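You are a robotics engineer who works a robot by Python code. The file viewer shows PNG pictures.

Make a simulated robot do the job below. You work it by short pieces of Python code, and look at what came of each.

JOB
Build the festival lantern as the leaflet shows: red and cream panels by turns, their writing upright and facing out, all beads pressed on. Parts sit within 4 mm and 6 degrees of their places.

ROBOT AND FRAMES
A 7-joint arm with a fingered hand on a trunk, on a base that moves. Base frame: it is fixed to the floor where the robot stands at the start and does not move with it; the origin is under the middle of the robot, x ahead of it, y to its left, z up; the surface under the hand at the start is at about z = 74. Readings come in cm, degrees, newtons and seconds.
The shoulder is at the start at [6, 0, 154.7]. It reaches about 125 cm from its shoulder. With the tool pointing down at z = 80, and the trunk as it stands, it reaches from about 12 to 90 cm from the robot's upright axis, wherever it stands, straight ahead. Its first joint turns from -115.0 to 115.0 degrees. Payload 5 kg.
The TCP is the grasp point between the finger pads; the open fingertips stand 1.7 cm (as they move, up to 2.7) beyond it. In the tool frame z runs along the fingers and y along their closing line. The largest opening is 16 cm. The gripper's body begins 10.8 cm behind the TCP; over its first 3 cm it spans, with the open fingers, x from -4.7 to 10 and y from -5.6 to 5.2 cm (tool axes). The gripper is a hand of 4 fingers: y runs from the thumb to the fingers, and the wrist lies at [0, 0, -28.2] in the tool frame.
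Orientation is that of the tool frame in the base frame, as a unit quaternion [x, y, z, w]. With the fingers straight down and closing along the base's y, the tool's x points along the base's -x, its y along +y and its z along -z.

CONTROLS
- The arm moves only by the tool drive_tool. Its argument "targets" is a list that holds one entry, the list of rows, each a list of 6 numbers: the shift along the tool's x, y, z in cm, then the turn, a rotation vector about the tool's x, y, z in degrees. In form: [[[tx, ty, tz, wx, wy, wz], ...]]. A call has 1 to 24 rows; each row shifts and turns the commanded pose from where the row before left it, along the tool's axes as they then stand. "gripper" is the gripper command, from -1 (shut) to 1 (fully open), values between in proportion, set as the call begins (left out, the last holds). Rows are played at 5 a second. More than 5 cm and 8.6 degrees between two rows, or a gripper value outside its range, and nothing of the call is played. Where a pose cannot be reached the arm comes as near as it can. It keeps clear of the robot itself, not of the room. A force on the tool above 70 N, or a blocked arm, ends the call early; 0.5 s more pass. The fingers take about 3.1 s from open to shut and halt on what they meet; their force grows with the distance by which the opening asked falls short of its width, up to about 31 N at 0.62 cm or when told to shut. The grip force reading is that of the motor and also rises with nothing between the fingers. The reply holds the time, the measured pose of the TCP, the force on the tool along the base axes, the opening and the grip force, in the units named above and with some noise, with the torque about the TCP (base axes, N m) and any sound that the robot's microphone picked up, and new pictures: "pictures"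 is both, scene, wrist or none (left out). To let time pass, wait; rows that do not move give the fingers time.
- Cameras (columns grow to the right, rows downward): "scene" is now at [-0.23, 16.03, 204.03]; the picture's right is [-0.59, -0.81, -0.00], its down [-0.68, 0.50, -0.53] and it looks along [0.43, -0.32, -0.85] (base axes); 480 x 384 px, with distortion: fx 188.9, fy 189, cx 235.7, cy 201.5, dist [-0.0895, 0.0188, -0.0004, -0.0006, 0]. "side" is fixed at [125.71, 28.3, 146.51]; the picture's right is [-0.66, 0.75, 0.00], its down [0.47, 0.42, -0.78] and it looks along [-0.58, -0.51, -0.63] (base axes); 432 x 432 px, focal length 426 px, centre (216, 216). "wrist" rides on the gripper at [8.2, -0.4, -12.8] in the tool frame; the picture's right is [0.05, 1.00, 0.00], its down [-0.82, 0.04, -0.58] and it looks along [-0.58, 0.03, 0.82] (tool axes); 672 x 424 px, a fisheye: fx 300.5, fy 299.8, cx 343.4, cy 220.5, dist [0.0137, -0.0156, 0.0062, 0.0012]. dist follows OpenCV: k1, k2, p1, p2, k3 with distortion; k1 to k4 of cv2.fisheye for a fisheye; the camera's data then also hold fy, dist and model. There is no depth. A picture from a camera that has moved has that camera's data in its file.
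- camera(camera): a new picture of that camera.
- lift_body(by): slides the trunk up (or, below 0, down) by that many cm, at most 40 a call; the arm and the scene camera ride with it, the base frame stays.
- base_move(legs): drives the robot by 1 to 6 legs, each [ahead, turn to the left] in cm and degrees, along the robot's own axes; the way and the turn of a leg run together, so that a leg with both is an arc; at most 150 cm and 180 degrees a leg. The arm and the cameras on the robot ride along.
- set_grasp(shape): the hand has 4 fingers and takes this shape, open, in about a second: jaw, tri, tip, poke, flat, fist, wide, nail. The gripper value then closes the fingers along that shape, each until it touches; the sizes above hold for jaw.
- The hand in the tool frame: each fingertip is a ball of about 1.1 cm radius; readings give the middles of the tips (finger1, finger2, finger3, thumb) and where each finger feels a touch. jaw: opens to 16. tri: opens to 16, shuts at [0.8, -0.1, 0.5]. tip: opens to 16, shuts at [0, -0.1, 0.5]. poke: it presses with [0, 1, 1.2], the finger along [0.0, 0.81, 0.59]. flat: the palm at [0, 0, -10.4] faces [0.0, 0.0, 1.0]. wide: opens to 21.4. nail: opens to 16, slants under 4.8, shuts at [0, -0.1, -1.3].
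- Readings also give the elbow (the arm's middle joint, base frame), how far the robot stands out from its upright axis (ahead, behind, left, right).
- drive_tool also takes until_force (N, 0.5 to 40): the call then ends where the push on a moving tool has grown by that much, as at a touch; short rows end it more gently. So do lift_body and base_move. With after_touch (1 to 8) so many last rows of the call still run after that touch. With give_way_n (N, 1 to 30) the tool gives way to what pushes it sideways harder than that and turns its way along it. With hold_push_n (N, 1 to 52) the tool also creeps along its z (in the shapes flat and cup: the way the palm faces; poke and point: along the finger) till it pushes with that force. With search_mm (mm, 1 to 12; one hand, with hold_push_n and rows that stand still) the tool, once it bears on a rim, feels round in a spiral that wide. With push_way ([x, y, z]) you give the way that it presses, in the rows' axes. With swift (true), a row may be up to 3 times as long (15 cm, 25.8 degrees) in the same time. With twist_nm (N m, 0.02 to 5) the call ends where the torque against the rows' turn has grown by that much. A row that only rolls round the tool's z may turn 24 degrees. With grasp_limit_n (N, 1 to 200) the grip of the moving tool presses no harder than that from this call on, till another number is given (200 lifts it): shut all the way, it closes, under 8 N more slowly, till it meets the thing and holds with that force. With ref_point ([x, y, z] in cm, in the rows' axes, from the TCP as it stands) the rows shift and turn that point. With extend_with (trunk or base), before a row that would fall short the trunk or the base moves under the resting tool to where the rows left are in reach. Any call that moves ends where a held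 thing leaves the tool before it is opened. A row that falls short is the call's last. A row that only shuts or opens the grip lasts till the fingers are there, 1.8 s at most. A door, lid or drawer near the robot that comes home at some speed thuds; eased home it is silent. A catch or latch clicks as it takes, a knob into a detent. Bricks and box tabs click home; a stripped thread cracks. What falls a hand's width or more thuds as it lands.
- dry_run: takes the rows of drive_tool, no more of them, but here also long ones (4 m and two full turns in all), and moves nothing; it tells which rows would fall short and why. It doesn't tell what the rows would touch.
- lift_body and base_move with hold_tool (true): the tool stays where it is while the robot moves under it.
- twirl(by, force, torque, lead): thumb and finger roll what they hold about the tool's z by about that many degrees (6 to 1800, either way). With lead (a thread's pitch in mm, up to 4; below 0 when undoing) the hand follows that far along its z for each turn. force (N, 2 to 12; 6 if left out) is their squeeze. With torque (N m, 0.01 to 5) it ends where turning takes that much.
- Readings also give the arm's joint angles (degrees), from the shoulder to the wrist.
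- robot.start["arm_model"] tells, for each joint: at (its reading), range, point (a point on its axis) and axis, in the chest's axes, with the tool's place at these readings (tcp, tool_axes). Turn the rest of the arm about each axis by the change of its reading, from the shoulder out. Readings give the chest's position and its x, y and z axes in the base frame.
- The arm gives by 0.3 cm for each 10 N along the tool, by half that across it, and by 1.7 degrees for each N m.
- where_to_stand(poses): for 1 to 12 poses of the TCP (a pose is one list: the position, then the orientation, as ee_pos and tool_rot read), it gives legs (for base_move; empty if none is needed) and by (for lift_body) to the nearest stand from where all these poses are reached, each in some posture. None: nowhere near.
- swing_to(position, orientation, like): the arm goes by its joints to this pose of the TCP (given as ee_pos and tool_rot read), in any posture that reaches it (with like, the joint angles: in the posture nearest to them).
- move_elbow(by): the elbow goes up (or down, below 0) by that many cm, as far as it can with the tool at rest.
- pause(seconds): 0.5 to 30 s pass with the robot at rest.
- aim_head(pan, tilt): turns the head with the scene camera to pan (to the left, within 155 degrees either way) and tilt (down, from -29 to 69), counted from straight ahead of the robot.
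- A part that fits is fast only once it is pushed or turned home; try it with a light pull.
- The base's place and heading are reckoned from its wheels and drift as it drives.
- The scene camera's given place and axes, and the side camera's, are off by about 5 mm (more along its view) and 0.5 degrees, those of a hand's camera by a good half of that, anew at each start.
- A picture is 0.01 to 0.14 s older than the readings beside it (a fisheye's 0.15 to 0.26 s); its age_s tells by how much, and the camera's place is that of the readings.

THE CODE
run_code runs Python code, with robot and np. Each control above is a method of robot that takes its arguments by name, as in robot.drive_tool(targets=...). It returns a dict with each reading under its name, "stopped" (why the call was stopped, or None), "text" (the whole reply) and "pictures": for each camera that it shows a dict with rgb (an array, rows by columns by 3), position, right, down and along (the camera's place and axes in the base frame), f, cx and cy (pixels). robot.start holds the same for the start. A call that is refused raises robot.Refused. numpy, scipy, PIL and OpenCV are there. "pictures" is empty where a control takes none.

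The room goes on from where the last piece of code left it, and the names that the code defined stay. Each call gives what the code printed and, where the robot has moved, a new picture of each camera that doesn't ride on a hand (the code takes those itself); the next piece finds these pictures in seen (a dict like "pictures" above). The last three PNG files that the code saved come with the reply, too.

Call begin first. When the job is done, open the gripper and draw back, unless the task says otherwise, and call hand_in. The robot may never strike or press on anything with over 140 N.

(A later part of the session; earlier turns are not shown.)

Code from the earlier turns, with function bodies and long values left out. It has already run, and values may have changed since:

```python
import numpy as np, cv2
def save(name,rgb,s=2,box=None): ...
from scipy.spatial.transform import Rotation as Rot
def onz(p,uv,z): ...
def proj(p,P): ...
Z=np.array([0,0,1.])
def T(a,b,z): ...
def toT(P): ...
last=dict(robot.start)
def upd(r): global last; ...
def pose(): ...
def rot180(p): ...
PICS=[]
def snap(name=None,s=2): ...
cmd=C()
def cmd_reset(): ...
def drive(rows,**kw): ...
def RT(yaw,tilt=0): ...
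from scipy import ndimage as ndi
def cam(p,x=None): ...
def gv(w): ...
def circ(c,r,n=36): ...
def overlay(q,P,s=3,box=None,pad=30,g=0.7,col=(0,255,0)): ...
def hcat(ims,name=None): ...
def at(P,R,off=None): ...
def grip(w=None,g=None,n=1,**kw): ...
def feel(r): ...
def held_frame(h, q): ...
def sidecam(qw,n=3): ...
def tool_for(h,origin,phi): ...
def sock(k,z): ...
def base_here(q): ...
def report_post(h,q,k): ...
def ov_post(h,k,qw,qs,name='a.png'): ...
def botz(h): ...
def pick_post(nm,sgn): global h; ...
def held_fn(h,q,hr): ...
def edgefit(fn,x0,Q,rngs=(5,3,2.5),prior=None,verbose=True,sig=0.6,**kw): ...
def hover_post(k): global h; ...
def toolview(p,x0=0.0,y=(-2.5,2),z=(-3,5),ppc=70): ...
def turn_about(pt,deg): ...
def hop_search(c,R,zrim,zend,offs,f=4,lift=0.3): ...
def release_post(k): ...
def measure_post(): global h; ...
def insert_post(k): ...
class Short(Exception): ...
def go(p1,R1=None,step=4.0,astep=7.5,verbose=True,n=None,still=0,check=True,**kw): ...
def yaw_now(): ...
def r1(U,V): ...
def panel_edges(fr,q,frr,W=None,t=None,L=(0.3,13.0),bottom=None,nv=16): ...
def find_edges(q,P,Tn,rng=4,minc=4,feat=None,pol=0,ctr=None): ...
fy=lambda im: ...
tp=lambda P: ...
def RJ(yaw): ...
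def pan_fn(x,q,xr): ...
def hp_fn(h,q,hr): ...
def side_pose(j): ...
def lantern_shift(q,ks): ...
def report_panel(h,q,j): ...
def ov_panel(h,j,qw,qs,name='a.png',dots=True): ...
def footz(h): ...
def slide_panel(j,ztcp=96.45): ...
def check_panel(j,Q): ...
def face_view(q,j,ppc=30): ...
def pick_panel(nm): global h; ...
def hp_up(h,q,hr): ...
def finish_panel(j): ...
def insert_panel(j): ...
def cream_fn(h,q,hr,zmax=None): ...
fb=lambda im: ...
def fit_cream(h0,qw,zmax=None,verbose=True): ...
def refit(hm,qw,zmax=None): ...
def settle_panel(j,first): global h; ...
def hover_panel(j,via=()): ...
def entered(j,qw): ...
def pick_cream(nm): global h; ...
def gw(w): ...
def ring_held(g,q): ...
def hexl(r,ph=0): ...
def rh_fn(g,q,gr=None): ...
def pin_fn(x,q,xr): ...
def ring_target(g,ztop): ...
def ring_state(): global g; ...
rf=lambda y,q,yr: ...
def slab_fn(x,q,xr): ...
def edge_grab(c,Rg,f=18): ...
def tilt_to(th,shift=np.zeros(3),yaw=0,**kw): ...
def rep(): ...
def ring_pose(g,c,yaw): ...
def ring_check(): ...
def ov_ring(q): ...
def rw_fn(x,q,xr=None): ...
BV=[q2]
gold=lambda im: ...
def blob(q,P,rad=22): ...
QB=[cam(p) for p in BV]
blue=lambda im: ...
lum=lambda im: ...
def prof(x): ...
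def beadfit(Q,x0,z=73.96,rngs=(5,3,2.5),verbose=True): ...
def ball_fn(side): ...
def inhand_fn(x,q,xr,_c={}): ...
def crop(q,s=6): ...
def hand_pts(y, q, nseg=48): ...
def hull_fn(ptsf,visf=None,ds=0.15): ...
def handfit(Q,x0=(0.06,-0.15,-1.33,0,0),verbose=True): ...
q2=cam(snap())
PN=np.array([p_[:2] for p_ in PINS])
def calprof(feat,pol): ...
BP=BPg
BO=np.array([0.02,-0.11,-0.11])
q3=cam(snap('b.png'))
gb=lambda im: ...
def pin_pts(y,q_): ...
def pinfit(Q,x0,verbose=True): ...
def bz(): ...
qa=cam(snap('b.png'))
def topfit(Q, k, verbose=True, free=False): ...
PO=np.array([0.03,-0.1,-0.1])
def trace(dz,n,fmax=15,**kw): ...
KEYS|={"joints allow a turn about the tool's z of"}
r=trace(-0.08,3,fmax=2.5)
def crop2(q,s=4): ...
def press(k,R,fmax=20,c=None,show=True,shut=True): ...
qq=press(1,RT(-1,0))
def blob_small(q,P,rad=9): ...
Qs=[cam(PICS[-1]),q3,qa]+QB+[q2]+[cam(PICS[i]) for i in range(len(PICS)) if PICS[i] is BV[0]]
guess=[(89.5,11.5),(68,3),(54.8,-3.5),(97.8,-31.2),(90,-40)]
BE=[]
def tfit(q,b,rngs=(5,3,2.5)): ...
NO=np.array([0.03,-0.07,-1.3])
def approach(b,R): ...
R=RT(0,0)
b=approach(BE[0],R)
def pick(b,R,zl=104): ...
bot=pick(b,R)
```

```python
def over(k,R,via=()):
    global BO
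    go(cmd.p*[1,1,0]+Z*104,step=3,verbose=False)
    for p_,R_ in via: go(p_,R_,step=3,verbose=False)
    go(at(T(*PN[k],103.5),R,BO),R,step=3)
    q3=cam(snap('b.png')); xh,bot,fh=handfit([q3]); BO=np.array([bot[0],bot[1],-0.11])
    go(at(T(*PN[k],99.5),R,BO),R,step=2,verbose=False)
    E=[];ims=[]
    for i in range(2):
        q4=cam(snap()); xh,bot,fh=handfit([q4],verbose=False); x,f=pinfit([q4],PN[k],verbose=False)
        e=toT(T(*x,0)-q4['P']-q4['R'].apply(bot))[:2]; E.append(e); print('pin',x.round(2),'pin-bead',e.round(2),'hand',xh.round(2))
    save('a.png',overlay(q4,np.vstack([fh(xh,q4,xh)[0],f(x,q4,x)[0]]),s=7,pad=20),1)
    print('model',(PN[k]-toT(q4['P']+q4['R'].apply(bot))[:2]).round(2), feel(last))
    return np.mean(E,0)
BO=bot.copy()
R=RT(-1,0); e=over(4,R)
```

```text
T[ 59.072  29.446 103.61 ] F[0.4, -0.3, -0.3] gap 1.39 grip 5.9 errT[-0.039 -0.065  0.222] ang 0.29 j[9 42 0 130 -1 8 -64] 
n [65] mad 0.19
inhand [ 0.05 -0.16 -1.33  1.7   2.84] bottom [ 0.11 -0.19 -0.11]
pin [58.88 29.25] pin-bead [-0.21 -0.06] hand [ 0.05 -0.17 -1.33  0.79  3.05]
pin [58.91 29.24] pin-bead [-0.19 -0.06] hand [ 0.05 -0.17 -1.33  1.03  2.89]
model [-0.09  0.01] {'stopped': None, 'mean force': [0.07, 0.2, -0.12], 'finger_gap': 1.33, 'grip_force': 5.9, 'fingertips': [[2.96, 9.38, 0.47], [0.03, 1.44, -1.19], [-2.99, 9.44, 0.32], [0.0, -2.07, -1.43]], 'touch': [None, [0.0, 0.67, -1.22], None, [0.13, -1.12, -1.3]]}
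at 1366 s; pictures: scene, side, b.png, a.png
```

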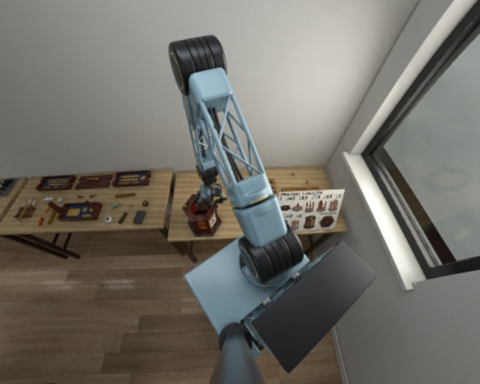

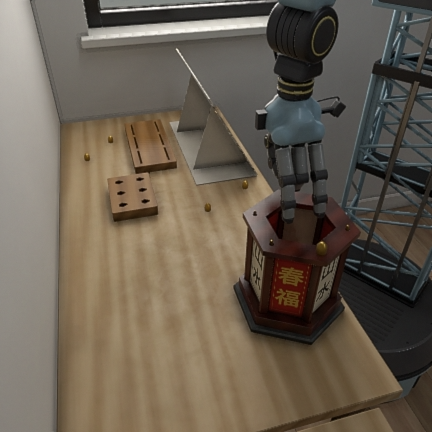

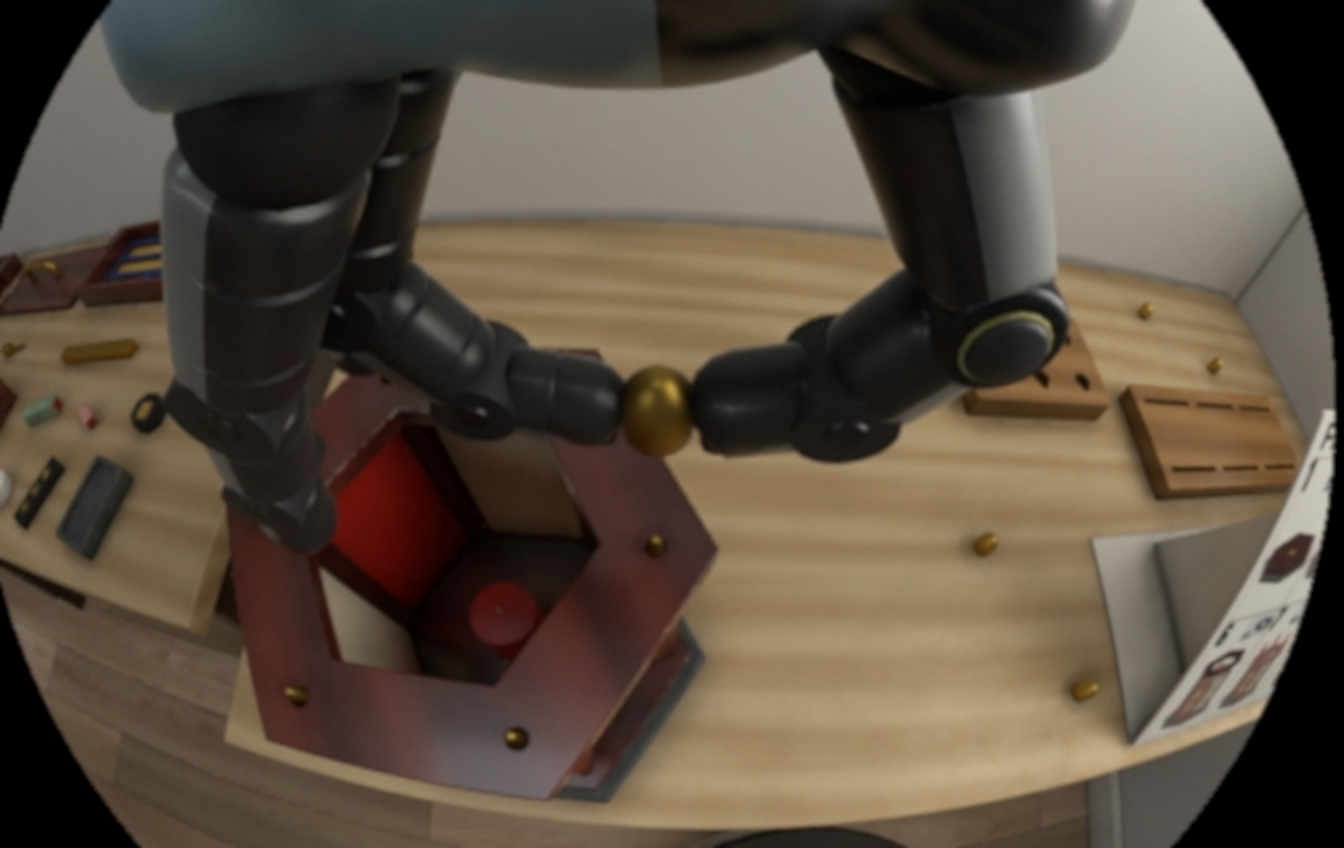

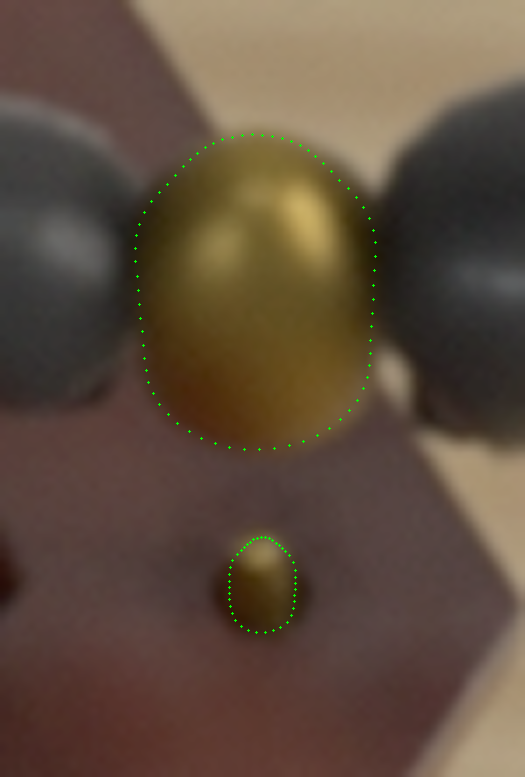

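```python
def seat(k,e):
    go(cmd.p+T(e[0],e[1],0)-Z*(cmd.p[2]-97.2),step=1,verbose=False)
    r=go(cmd.p*[1,1,0]+Z*95.65,step=0.1,until_force=2.2,verbose=False)
    q5=cam(snap()); xh,bot,fh=handfit([q5]); z=toT(q5['P']+q5['R'].apply(BO)); print('bottom',z,feel(last))
    hcat([crop2(q5,5)],'a.png')
    return z
z=seat(4,e*0.9)
```

```text
T[58.96  29.528 95.71 ] F[-0.4, -0.1, 0.7] gap 1.32 grip 6.3 errT[-0.019  0.012  0.06 ] ang 0.19 j[8 52 0 127 -2 1 -63] STOP stopped in row 15: the force on the tool changed by as much as was ask
n [55] mad 0.26
inhand [ 0.08 -0.14 -1.33 -0.37 -0.5 ] bottom [ 0.07 -0.13 -0.11]
bottom [58.91  29.312 95.86 ] {'stopped': None, 'mean force': [-0.07, -0.22, 0.5], 'finger_gap': 1.32, 'grip_force': 6.0, 'fingertips': [[2.96, 9.38, 0.47], [0.03, 1.44, -1.19], [-2.99, 9.44, 0.32], [0.0, -2.07, -1.43]], 'touch': [None, [-0.07, 0.75, -1.17], None, [0.15, -1.1, -1.31]]}
at 1371 s; pictures: scene, side, a.png
```

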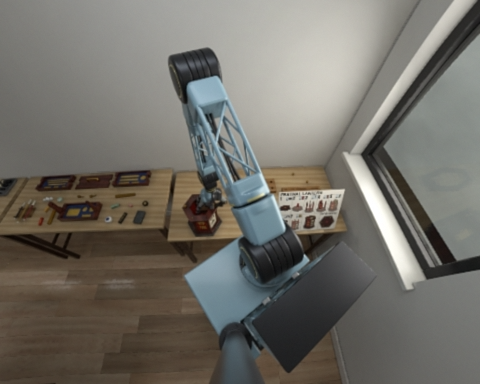

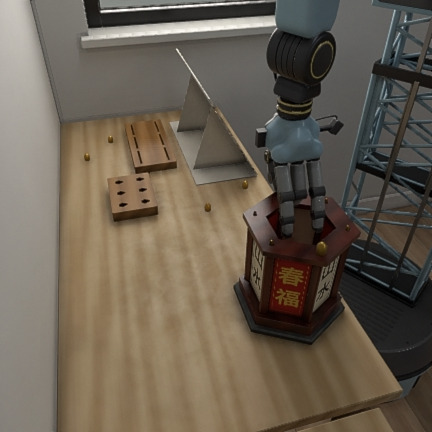

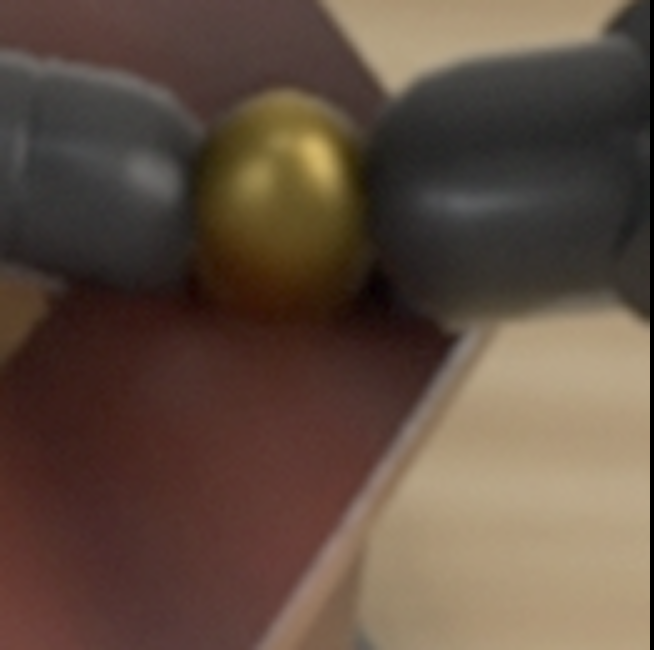

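```python
PM=PN.copy(); PM[4]=[58.92,29.27]
def release():
    drive([[0,0,-0.1,0,0,0]]); grip(w=2.8,n=2); go(cmd.p+Z*3.2,step=0.8,verbose=False)
release()
qq=press(4,R,c=PM[4]); hcat([crop2(qq)],'c.png')
go(cmd.p*[1,1,0]+Z*104,verbose=False); grip(w=3.0,n=2)
R=RT(0,0)
go(T(70,15,104),R); go(T(69,6,92),R); q=cam(snap('b.png'))
```

```text
T[58.89 29.21 97.96] F[0.2, -0.7, 1.5] gap 0.02 grip 24.8 errT[-0.063 -0.178  0.379] ang 0.19 j[9 49 0 128 -3 3 -62] STOP stopped in row 10: the force on the tool changed by as much as was ask
press 4 touch z 97.96 [(97.92, 4.9), (98.01, 8.5), (97.98, 11.6), (97.81, 14.4), (97.87, 17.4), (97.83, 22.6)] F [-0.43, 0.01, 22.12]
T[ 70.035  14.865 103.62 ] F[0.2, 0.4, -0.4] gap 2.97 grip 0.0 errT[ 0.035 -0.135 -0.38 ] ang 0.24 j[32 45 4 120 -11 16 -75] 
T[69.028  6.101 91.83 ] F[-0.3, 0.0, -0.3] gap 2.97 grip 0.0 errT[ 0.028  0.101 -0.17 ] ang 0.37 j[39 58 2 117 -16 6 -79]
at 1396 s; pictures: scene, side, c.png, b.png
```

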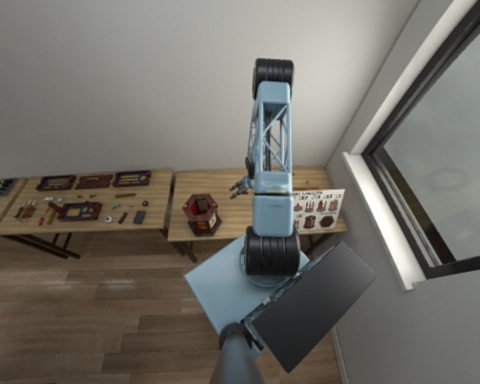

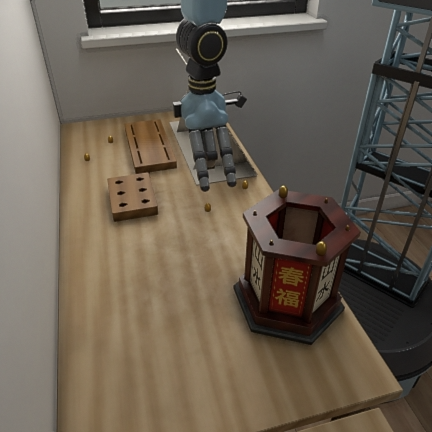

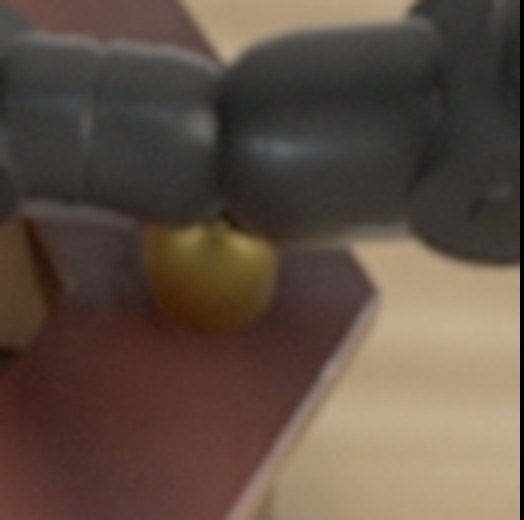

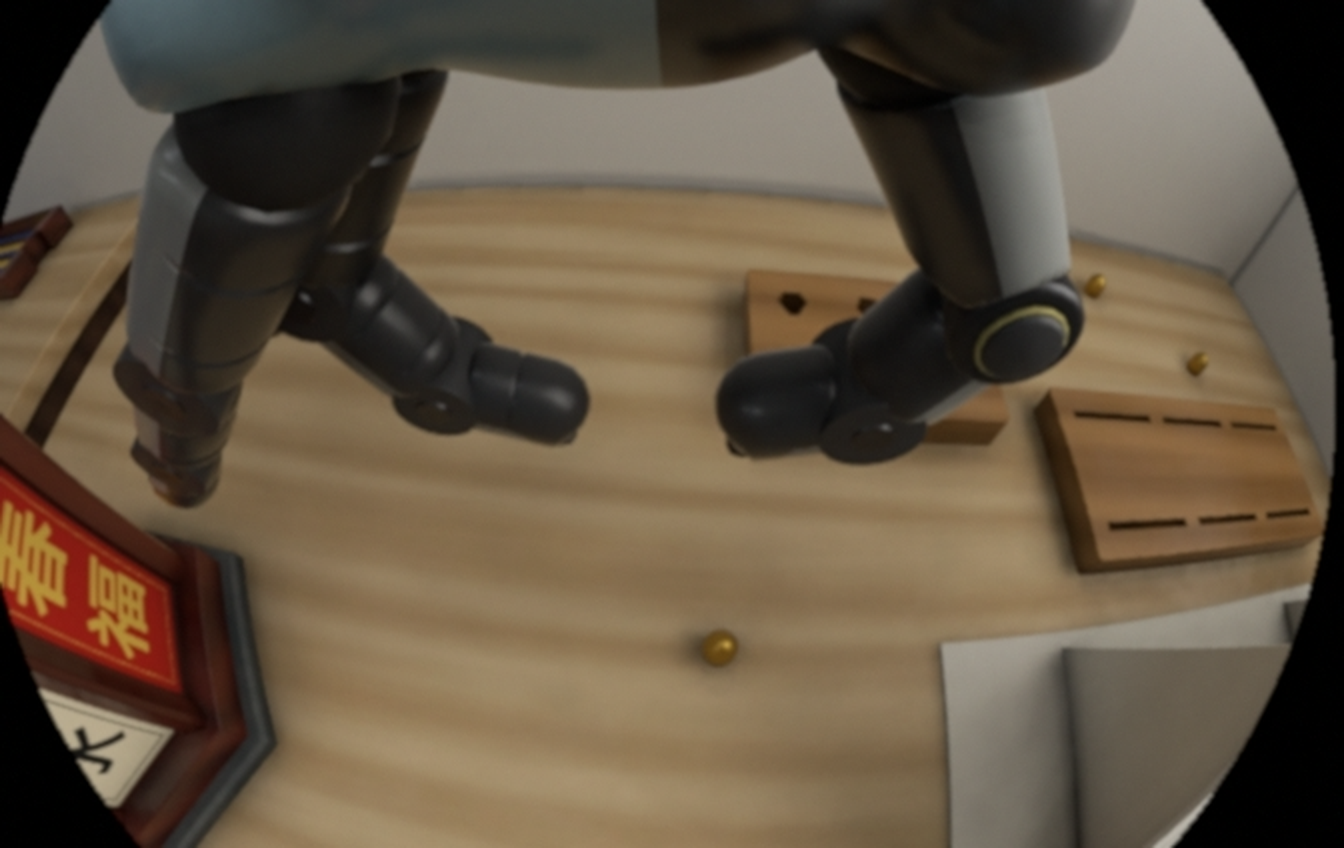

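```python
QE=[q]
b=approach(BE[1],R); QE+=[cam(PICS[-2]),cam(PICS[-1])]
bot=pick(b,R); BO=bot.copy()
```

```text
T[67.384  2.973 78.79 ] F[0.6, -0.3, 0.4] gap 2.97 grip 0.2 errT[0.076 0.096 0.09 ] ang 0.08 j[40 73 -1 109 -19 -2 -79] 
fit [67.344  2.596]
fit [67.419  2.55 ] err [-0.09 -0.05]
T[67.579  2.576 73.89 ] F[-0.4, -0.5, 1.7] gap 3.0 grip 0.1 errT[ 0.168 -0.067  0.49 ] ang 0.08 j[40 79 -1 104 -19 -3 -78] STOP stopped in row 11: the force on the tool changed by as much as was ask
n [72] mad 0.34
inhand [ 0.26 -0.05 -1.33  0.21  0.26] bottom [ 0.26 -0.05 -0.11]
{'stopped': None, 'mean force': [1.2, 2.19, 6.01], 'finger_gap': 1.23, 'grip_force': 6.2, 'fingertips': [[3.03, 11.21, -0.47], [0.04, 1.58, -1.25], [-2.96, 11.24, -0.51], [0.12, -2.03, -1.4]], 'touch': [[3.07, 11.15, 0.45], [0.08, 0.61, -1.08], [-2.94, 11.19, 0.38], [0.02, -1.09, -1.15]]}
n [70] mad 0.23
inhand [ 0.16 -0.19 -1.33 -0.26 -0.03] bottom [ 0.16 -0.18 -0.11]
{'stopped': None, 'mean force': [0.13, -0.19, 0.01], 'finger_gap': 1.23, 'grip_force': 5.4, 'fingertips': [[2.98, 9.54, 0.47], [0.04, 1.58, -1.25], [-3.02, 9.48, 0.55], [0.12, -2.03, -1.4]], 'touch': [None, [0.1, 0.62, -1.15], None, [0.02, -1.13, -1.15]]}
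at 1408 s; pictures: scene, side, b.png, a.png
```

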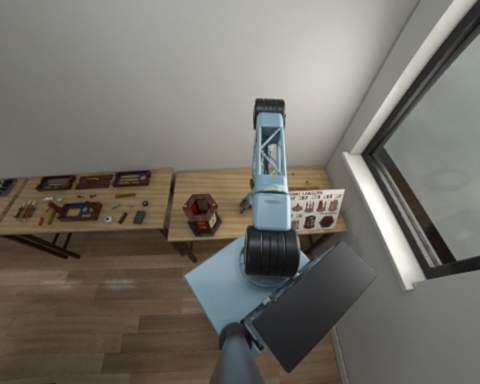

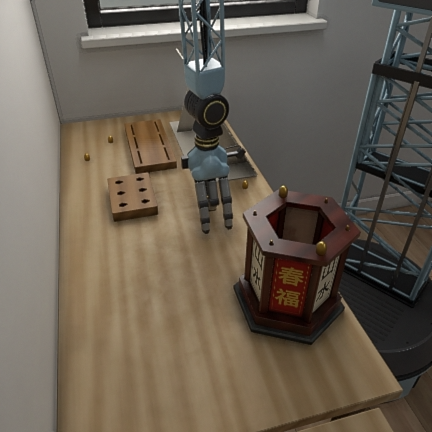

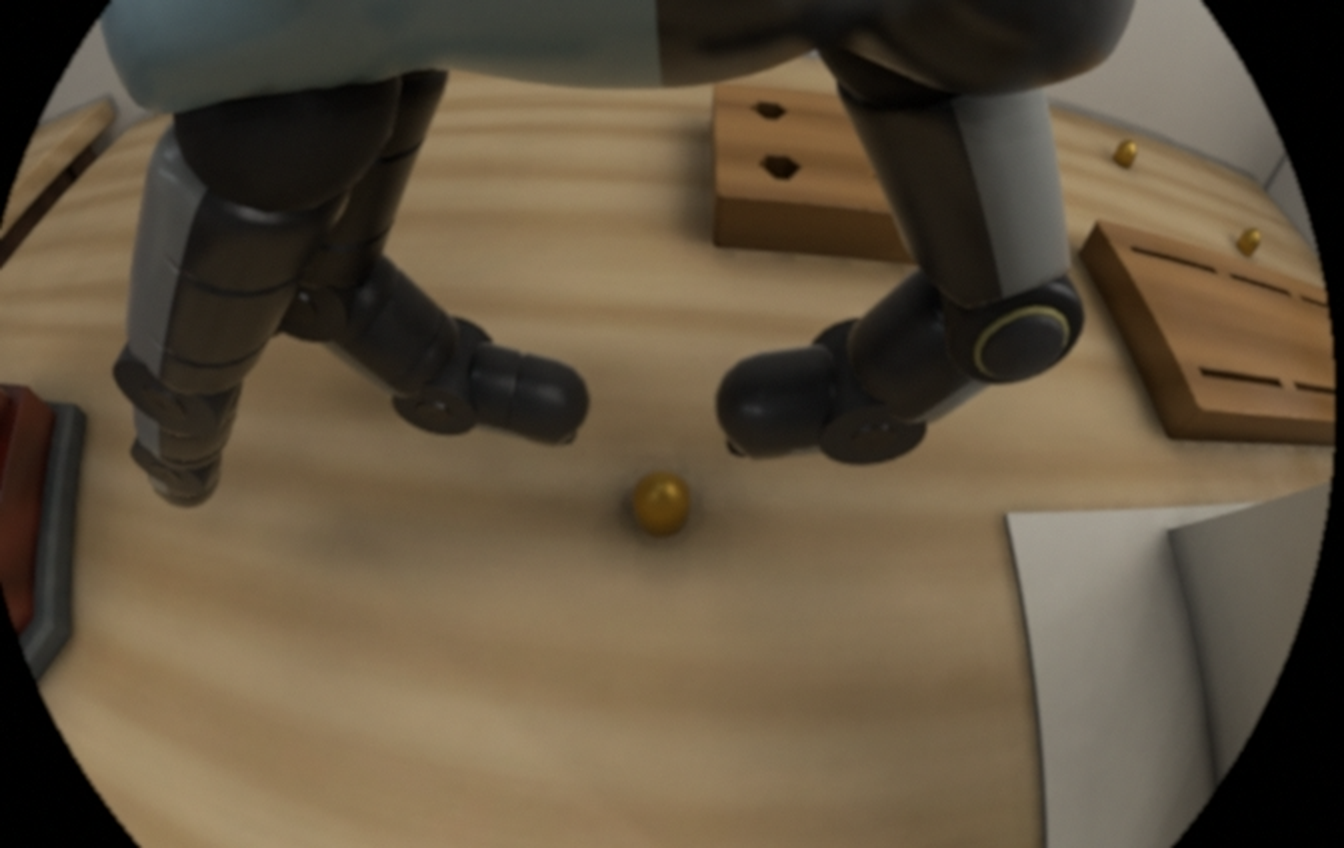

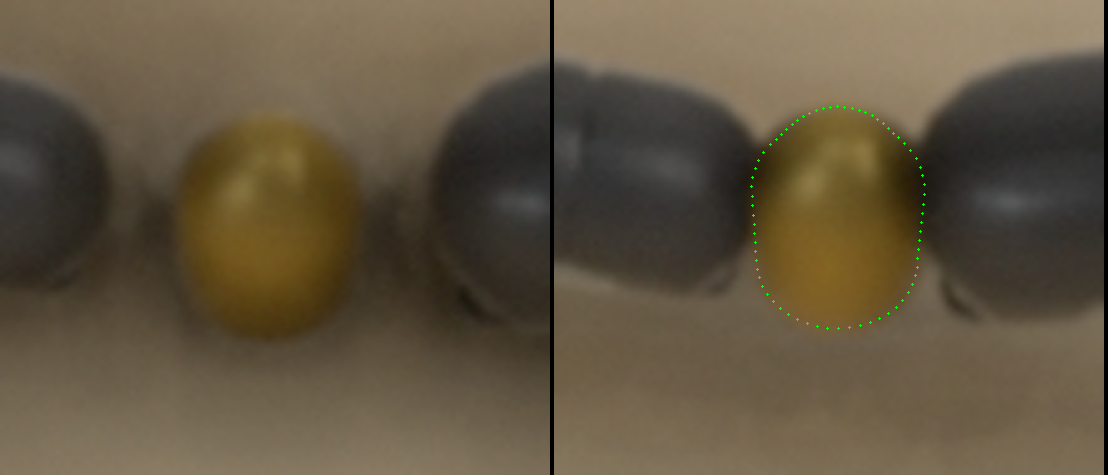

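```python
zc=cmd.p[2]
go(cmd.p*[1,1,0]+Z*74.1,step=0.25); print(feel(last))
q=cam(snap()); handfit([q])
grip(w=2.5,n=3); r=upd(robot.pause(seconds=1.5)); print(feel(r))
def pinch(R,ref=None):
    r=go(cmd.p-Z*0.8,step=0.08,until_force=2.0,verbose=False); assert r['stopped']
    q=cam(snap()); x,bot,f=handfit([q]); print(feel(last))
    d=np.array([x[0]-0.04,x[1]+0.08,0]); assert np.abs(d).max()<0.5
    if np.abs(d).max()>0.06:
        drive([[0,0,-0.12,0,0,0],[*d,0,0,0],[0,0,0.12,0,0,0]]); q=cam(snap()); x,bot,f=handfit([q]); print(last['mean force'])
    r=drive([[0,0,0.03,0,0,0]]*3,gripper=gv(0.4),grasp_limit_n=8); print(feel(r))
    r=upd(robot.pause(seconds=0.5)); print(feel(r))
    assert 1.15<r['finger_gap']<1.7 and r['grip_force']>3
    go(cmd.p+Z*2.4,step=0.8,verbose=False)
    q1=cam(snap()); x,bot,f=handfit([q1]); print(feel(last))
    hcat([crop(q,5),overlay(q1,f(x,q1,x)[0],s=5,box=(290,165,400,260))],'a.png')
    return bot
bot=pinch(R)
```

```text
T[67.391  2.61  74.84 ] F[-5.6, -5.0, 16.9] gap 1.23 grip 5.9 errT[ 0.005 -0.074  0.74 ] ang 2.52 j[44 78 2 105 -22 -2 -80] 
Traceback (most recent call last):
  File "code129", line 2, in <module>
    go(cmd.p*[1,1,0]+Z*74.1,step=0.25); print(feel(last))
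    ~~^^^^^^^^^^^^^^^^^^^^^^^^^^^^^^^^
  File "code51", line 15, in go
    if check and (bad or (r['stopped'] and 'until_force' not in kw)): raise Short('fell short')
                                                                      ^^^^^^^^^^^^^^^^^^^^^^^^^
Short: fell short
at 1410 s; pictures: scene, side
```

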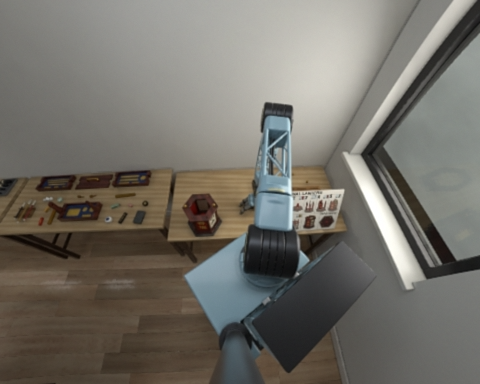

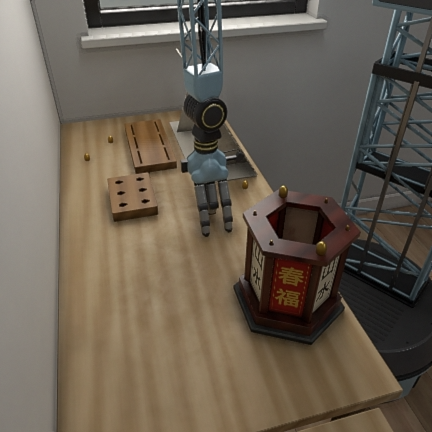

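```python
print(feel(last))
go(T(67.39,2.68,75.8),RT(0,0),step=0.4)
ims=[]
for i in range(3):
    q=cam(snap()); x,bot,f=handfit([q]); print(last['t'],feel(last)); ims.append(overlay(q,f(x,q,x)[0],s=4,box=(290,165,400,260)))
    upd(robot.pause(seconds=3))
hcat(ims,'a.png')
```

```text
{'stopped': None, 'finger_gap': 1.23, 'grip_force': 5.9, 'fingertips': [[2.97, 9.57, 0.33], [0.04, 1.58, -1.25], [-3.03, 9.62, 0.4], [0.12, -2.03, -1.4]], 'touch': [[2.98, 9.57, 1.16], [0.01, 0.74, -1.08], [-2.94, 9.61, 1.23], [0.04, -1.11, -1.25]]}
T[67.317  2.8   75.39 ] F[-2.9, -1.5, 9.4] gap 1.23 grip 5.9 errT[-0.073  0.12  -0.41 ] ang 0.92 j[39 77 -2 106 -19 -3 -77] 
n [72] mad 0.25
inhand [ 0.16 -0.18 -1.33  0.02 -0.61] bottom [ 0.15 -0.18 -0.11]
1411.9 {'stopped': None, 'mean force': [-2.62, -2.5, 9.83], 'finger_gap': 1.23, 'grip_force': 5.9, 'fingertips': [[2.95, 9.47, 0.4], [0.04, 1.58, -1.25], [-2.98, 9.48, 0.45], [0.12, -2.03, -1.4]], 'touch': [[3.03, 9.57, 1.33], [0.15, 0.72, -1.08], [-3.0, 9.44, 1.27], [-0.02, -1.04, -1.19]]}
n [71] mad 0.29
inhand [ 0.16 -0.18 -1.33 -0.41 -0.9 ] bottom [ 0.14 -0.17 -0.11]
1415.4 {'stopped': None, 'mean force': [-2.21, -1.96, 9.49], 'finger_gap': 1.23, 'grip_force': 6.2, 'fingertips': [[2.95, 9.47, 0.4], [0.04, 1.58, -1.25], [-2.98, 9.48, 0.45], [0.12, -2.03, -1.4]], 'touch': [[3.0, 9.44, 1.29], [0.12, 0.75, -1.09], [-3.05, 9.46, 1.26], [-0.03, -1.1, -1.24]]}
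n [72] mad 0.25
inhand [ 0.15 -0.18 -1.33 -0.05 -0.66] bottom [ 0.14 -0.18 -0.11]
1418.9 {'stopped': None, 'mean force': [-2.2, -1.67, 9.79], 'finger_gap': 1.23, 'grip_force': 6.3, 'fingertips': [[2.95, 9.47, 0.4], [0.04, 1.58, -1.25], [-2.98, 9.48, 0.45], [0.12, -2.03, -1.4]], 'touch': [[2.99, 9.47, 1.25], [0.07, 0.59, -1.06], [-3.1, 9.51, 1.36], [-0.01, -1.04, -1.14]]}
at 1422 s; pictures: scene, side, a.png
```

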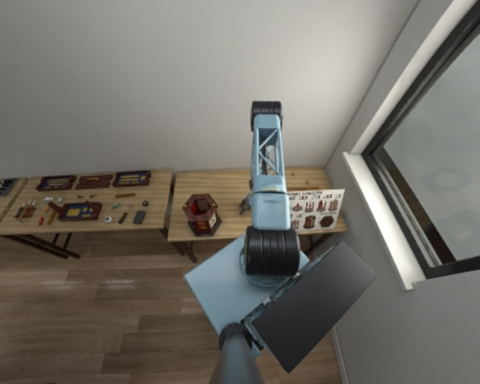

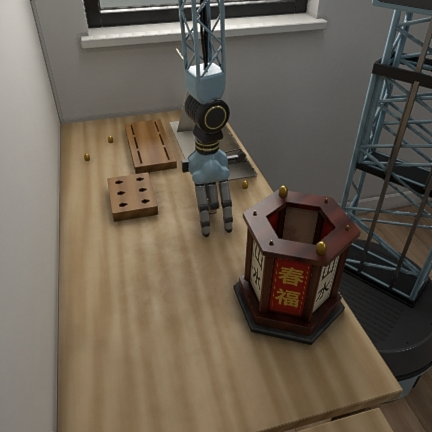

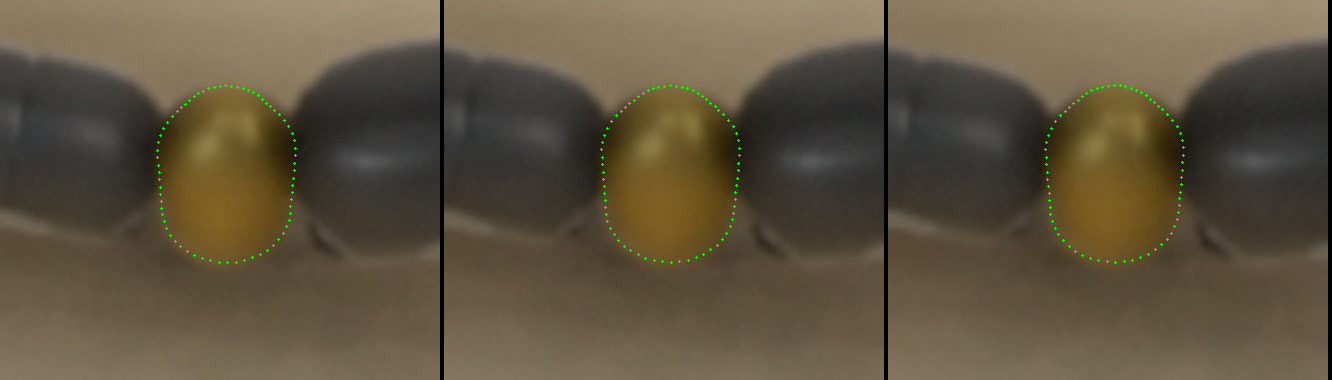

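```python
go(cmd.p+Z*1.8,step=0.6); upd(robot.pause(seconds=0.5)); cmd_reset(); print(feel(last))
go(T(70,8,77),RT(-30,0),step=3); go(T(69,12,77),RT(-61,0),step=3); go(T(70,8,77),RT(-30,0),step=3);go(T(70,10,77),RT(-61,0),step=3)
q=cam(snap()); x,bot,f=handfit([q]); print(last['t'],feel(last)); hcat([overlay(q,f(x,q,x)[0],s=4,box=(290,165,400,260))],'a.png'); save('b.png',rot180(q),2); QE.append(q)
```

```text
T[67.277  2.714 76.81 ] F[0.2, -0.4, -0.2] gap 1.23 grip 6.1 errT[-0.069 -0.039 -0.54 ] ang 2.10 j[37 76 -3 107 -18 -2 -76] 
{'stopped': None, 'mean force': [0.51, 0.14, 0.12], 'finger_gap': 1.23, 'grip_force': 6.2, 'fingertips': [[3.0, 9.43, 0.53], [0.04, 1.58, -1.25], [-3.02, 9.49, 0.48], [0.12, -2.03, -1.4]], 'touch': [None, [0.12, 0.62, -1.08], None, [0.0, -1.13, -1.17]]}
T[70.057  8.018 77.09 ] F[0.3, 0.7, 0.4] gap 1.23 grip 5.4 errT[0.057 0.018 0.09 ] ang 0.37 j[35 75 -0 104 -3 0 -60] 
T[69.121 12.025 76.88 ] F[0.2, -0.5, -0.3] gap 1.23 grip 5.9 errT[ 0.121  0.025 -0.12 ] ang 0.40 j[31 75 0 106 14 -1 -42] 
T[69.944  8.159 76.99 ] F[-0.5, -0.4, -0.3] gap 1.22 grip 6.2 errT[-0.056  0.159 -0.01 ] ang 0.14 j[35 75 -0 104 -4 0 -58] 
T[70.112 10.308 77.05 ] F[0.8, 0.4, -0.1] gap 1.22 grip 5.5 errT[0.112 0.308 0.05 ] ang 0.16 j[33 75 0 104 12 0 -41] 
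n [72] mad 0.22
inhand [ 0.15 -0.18 -1.33 -0.06  1.28] bottom [ 0.18 -0.18 -0.11]
1429.3 {'stopped': None, 'mean force': [0.08, 0.1, 0.04], 'finger_gap': 1.22, 'grip_force': 5.5, 'fingertips': [[3.0, 9.43, 0.53], [0.04, 1.58, -1.25], [-3.02, 9.49, 0.48], [0.12, -2.03, -1.4]], 'touch': [None, [0.08, 0.65, -1.04], None, [0.0, -1.03, -1.12]]}
at 1429 s; pictures: scene, side, a.png, b.png
```

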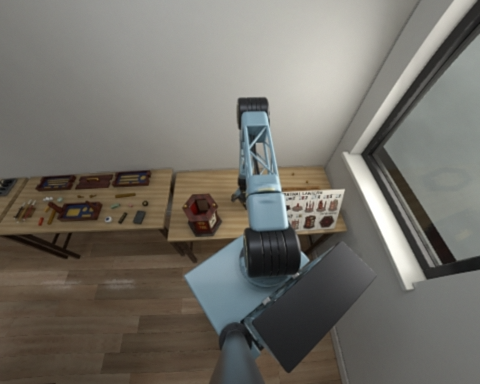

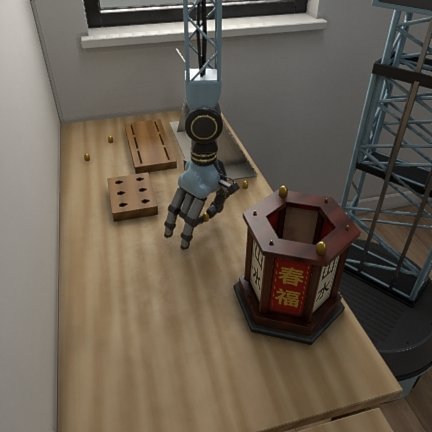

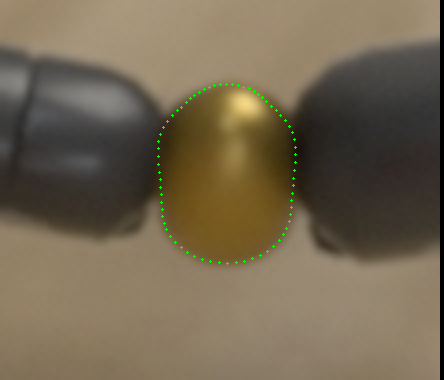

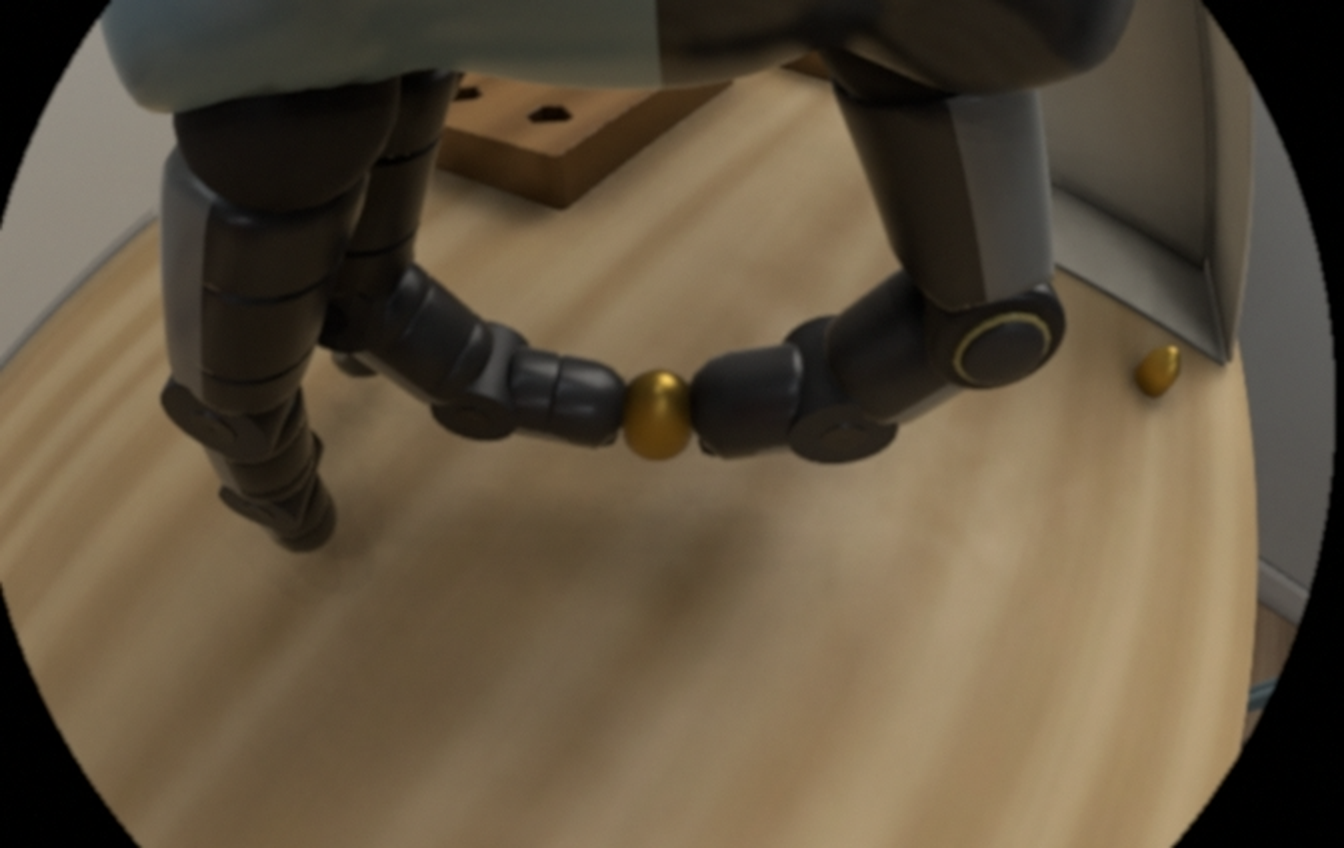

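```python
HZ=-1.17; HT=0.0
def handfit(Q,x0=None,verbose=True):
    x0=(0.06,-0.15,HZ,0,HT) if x0 is None else x0
    f=hull_fn(hand_pts); x=edgefit(f,x0,Q,rngs=(4,3,2.5),prior=[.3,.3,.03,6,6],feat=gold,pol=-1,minc=3,verbose=False)
    bot=x[:3]+Rot.from_rotvec(np.radians([x[3],x[4],0])).apply([0,0,1.22])
    if verbose: print('inhand',x.round(2),'bottom',bot.round(2))
    return x,bot,f
def over(k,R,via=()):
    global BO
    go(cmd.p*[1,1,0]+Z*104,step=3,verbose=False)
    for p_,R_ in via: go(p_,R_,step=3,verbose=False)
    go(at(T(*PN[k],103.5),R,BO),R,step=3)
    q3=cam(snap('b.png')); xh,bot,fh=handfit([q3]); BO=bot.copy()
    go(at(T(*PN[k],99.5),R,BO),R,step=2,verbose=False)
    E=[];XP=[]
    for i in range(2):
        q4=cam(snap()); xh,bot,fh=handfit([q4],verbose=False); x,f=pinfit([q4],PN[k],verbose=False)
        e=toT(T(*x,0)-q4['P']-q4['R'].apply(bot))[:2]; E.append(e); XP.append(x); print('pin',x.round(2),'pin-bead',e.round(2),'hand',xh.round(2))
    save('a.png',overlay(q4,np.vstack([fh(xh,q4,xh)[0],f(x,q4,x)[0]]),s=7,pad=20),1)
    PM[k]=(np.mean(XP,0)*2+PN[k])/3
    print('model',(PN[k]-toT(q4['P']+q4['R'].apply(bot))[:2]).round(2), feel(last))
    return np.mean(E,0)
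BO=handfit([q])[1]
R=RT(-61,0); e=over(0,R)
```

```text
inhand [ 0.04 -0.17 -1.17  0.52  3.24] bottom [ 0.11 -0.18  0.05]
T[ 66.618  41.738 103.67 ] F[-0.5, 0.2, -0.2] gap 1.22 grip 5.9 errT[-0.052 -0.169  0.123] ang 0.16 j[-8 48 -11 112 22 22 -16] 
inhand [ 0.03 -0.19 -1.17 -0.51  4.21] bottom [ 0.12 -0.18  0.04]
pin [66.48 42.01] pin-bead [-0.06 -0.03] hand [ 0.04 -0.18 -1.17  0.26  4.  ]
pin [66.49 42.01] pin-bead [-0.05 -0.05] hand [ 0.03 -0.19 -1.17  0.06  4.39]
model [-0.08 -0.14] {'stopped': None, 'mean force': [0.0, -0.34, -0.21], 'finger_gap': 1.22, 'grip_force': 5.8, 'fingertips': [[3.0, 9.43, 0.53], [0.04, 1.58, -1.25], [-3.02, 9.49, 0.48], [0.12, -2.03, -1.4]], 'touch': [None, [0.11, 0.7, -1.12], None, [0.08, -1.15, -1.23]]}
at 1437 s; pictures: scene, side, b.png, a.png
```

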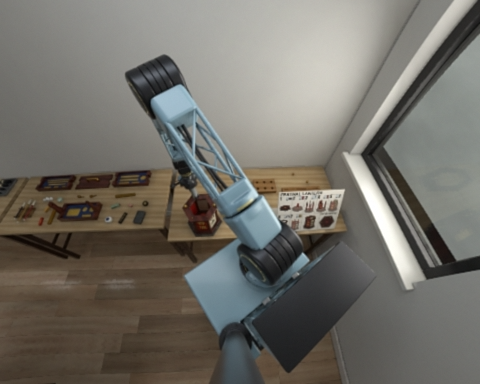

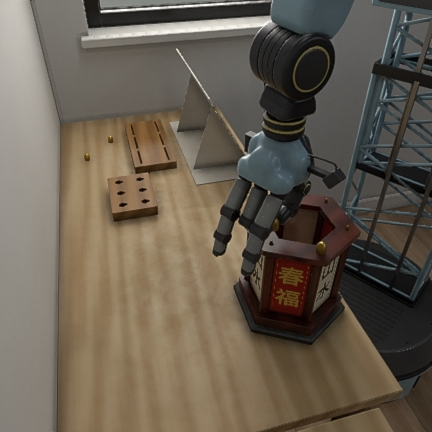

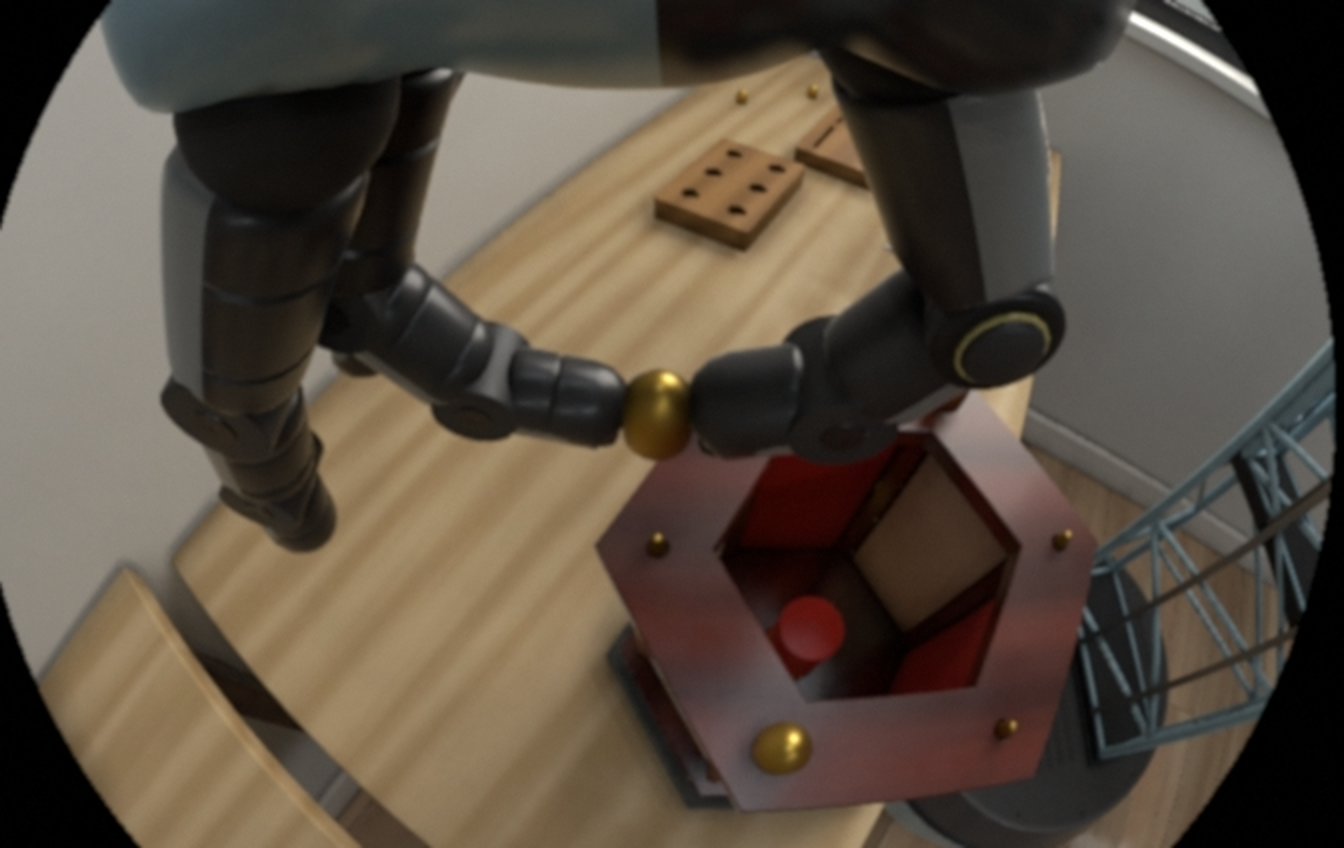

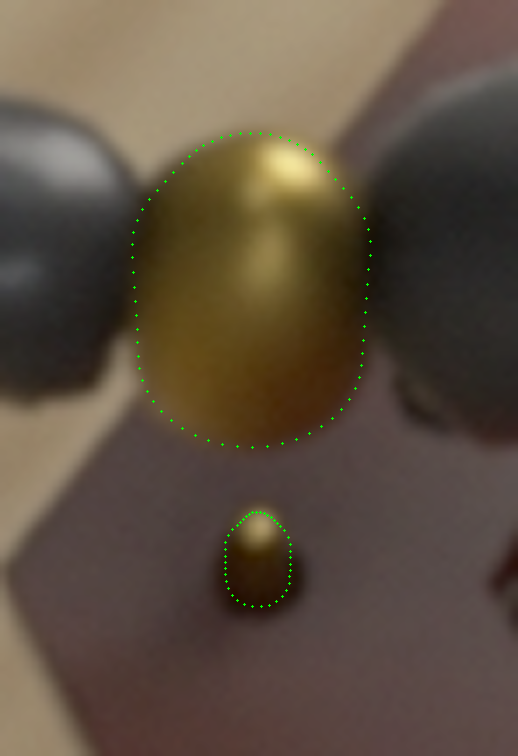

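```python
def seat(k,e):
    R_=cmd.R; off=R_.apply(BO)[2]
    go(cmd.p+T(e[0],e[1],0)-Z*(cmd.p[2]+off-97.35),step=1,verbose=False)
    r=go(cmd.p*[1,1,0]+Z*(95.8-off),step=0.1,until_force=2.2,verbose=False)
    q5=cam(snap()); xh,bot,fh=handfit([q5]); z=toT(q5['P']+q5['R'].apply(BO)); print('bottom',z,feel(last))
    hcat([crop2(q5,5)],'a.png')
    return z
z=seat(0,e)
if z[2]<96.15:
    release(); qq=press(0,R,c=PM[0]); hcat([crop2(qq)],'c.png')
    go(cmd.p*[1,1,0]+Z*104,verbose=False); grip(w=3.0,n=2); q=cam(snap('b.png'))
```

```text
inhand [-0.03 -0.18 -1.17 -0.53 -0.57] bottom [-0.04 -0.16  0.05]
bottom [66.441 41.828 95.876] {'stopped': None, 'mean force': [-0.23, 0.34, 2.13], 'finger_gap': 1.23, 'grip_force': 6.0, 'fingertips': [[3.0, 9.43, 0.53], [0.04, 1.58, -1.25], [-3.02, 9.49, 0.48], [0.12, -2.03, -1.4]], 'touch': [None, [0.08, 0.67, -1.08], None, [0.0, -1.07, -1.19]]}
T[66.519 42.042 98.12 ] F[-0.7, 1.0, 1.3] gap 0.0 grip 24.8 errT[-0.062  0.018  0.585] ang 0.26 j[-6 53 -8 111 22 17 -16] STOP stopped in row 9: the force on the tool changed by as much as was aske
press 0 touch z 98.12 [(98.07, 3.4), (98.05, 7.9), (98.06, 11.2), (98.02, 15.8), (97.89, 18.2), (97.9, 20.6)] F [-0.59, 0.0, 20.19]
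at 1463 s; pictures: scene, side, a.png, c.png, b.png
```

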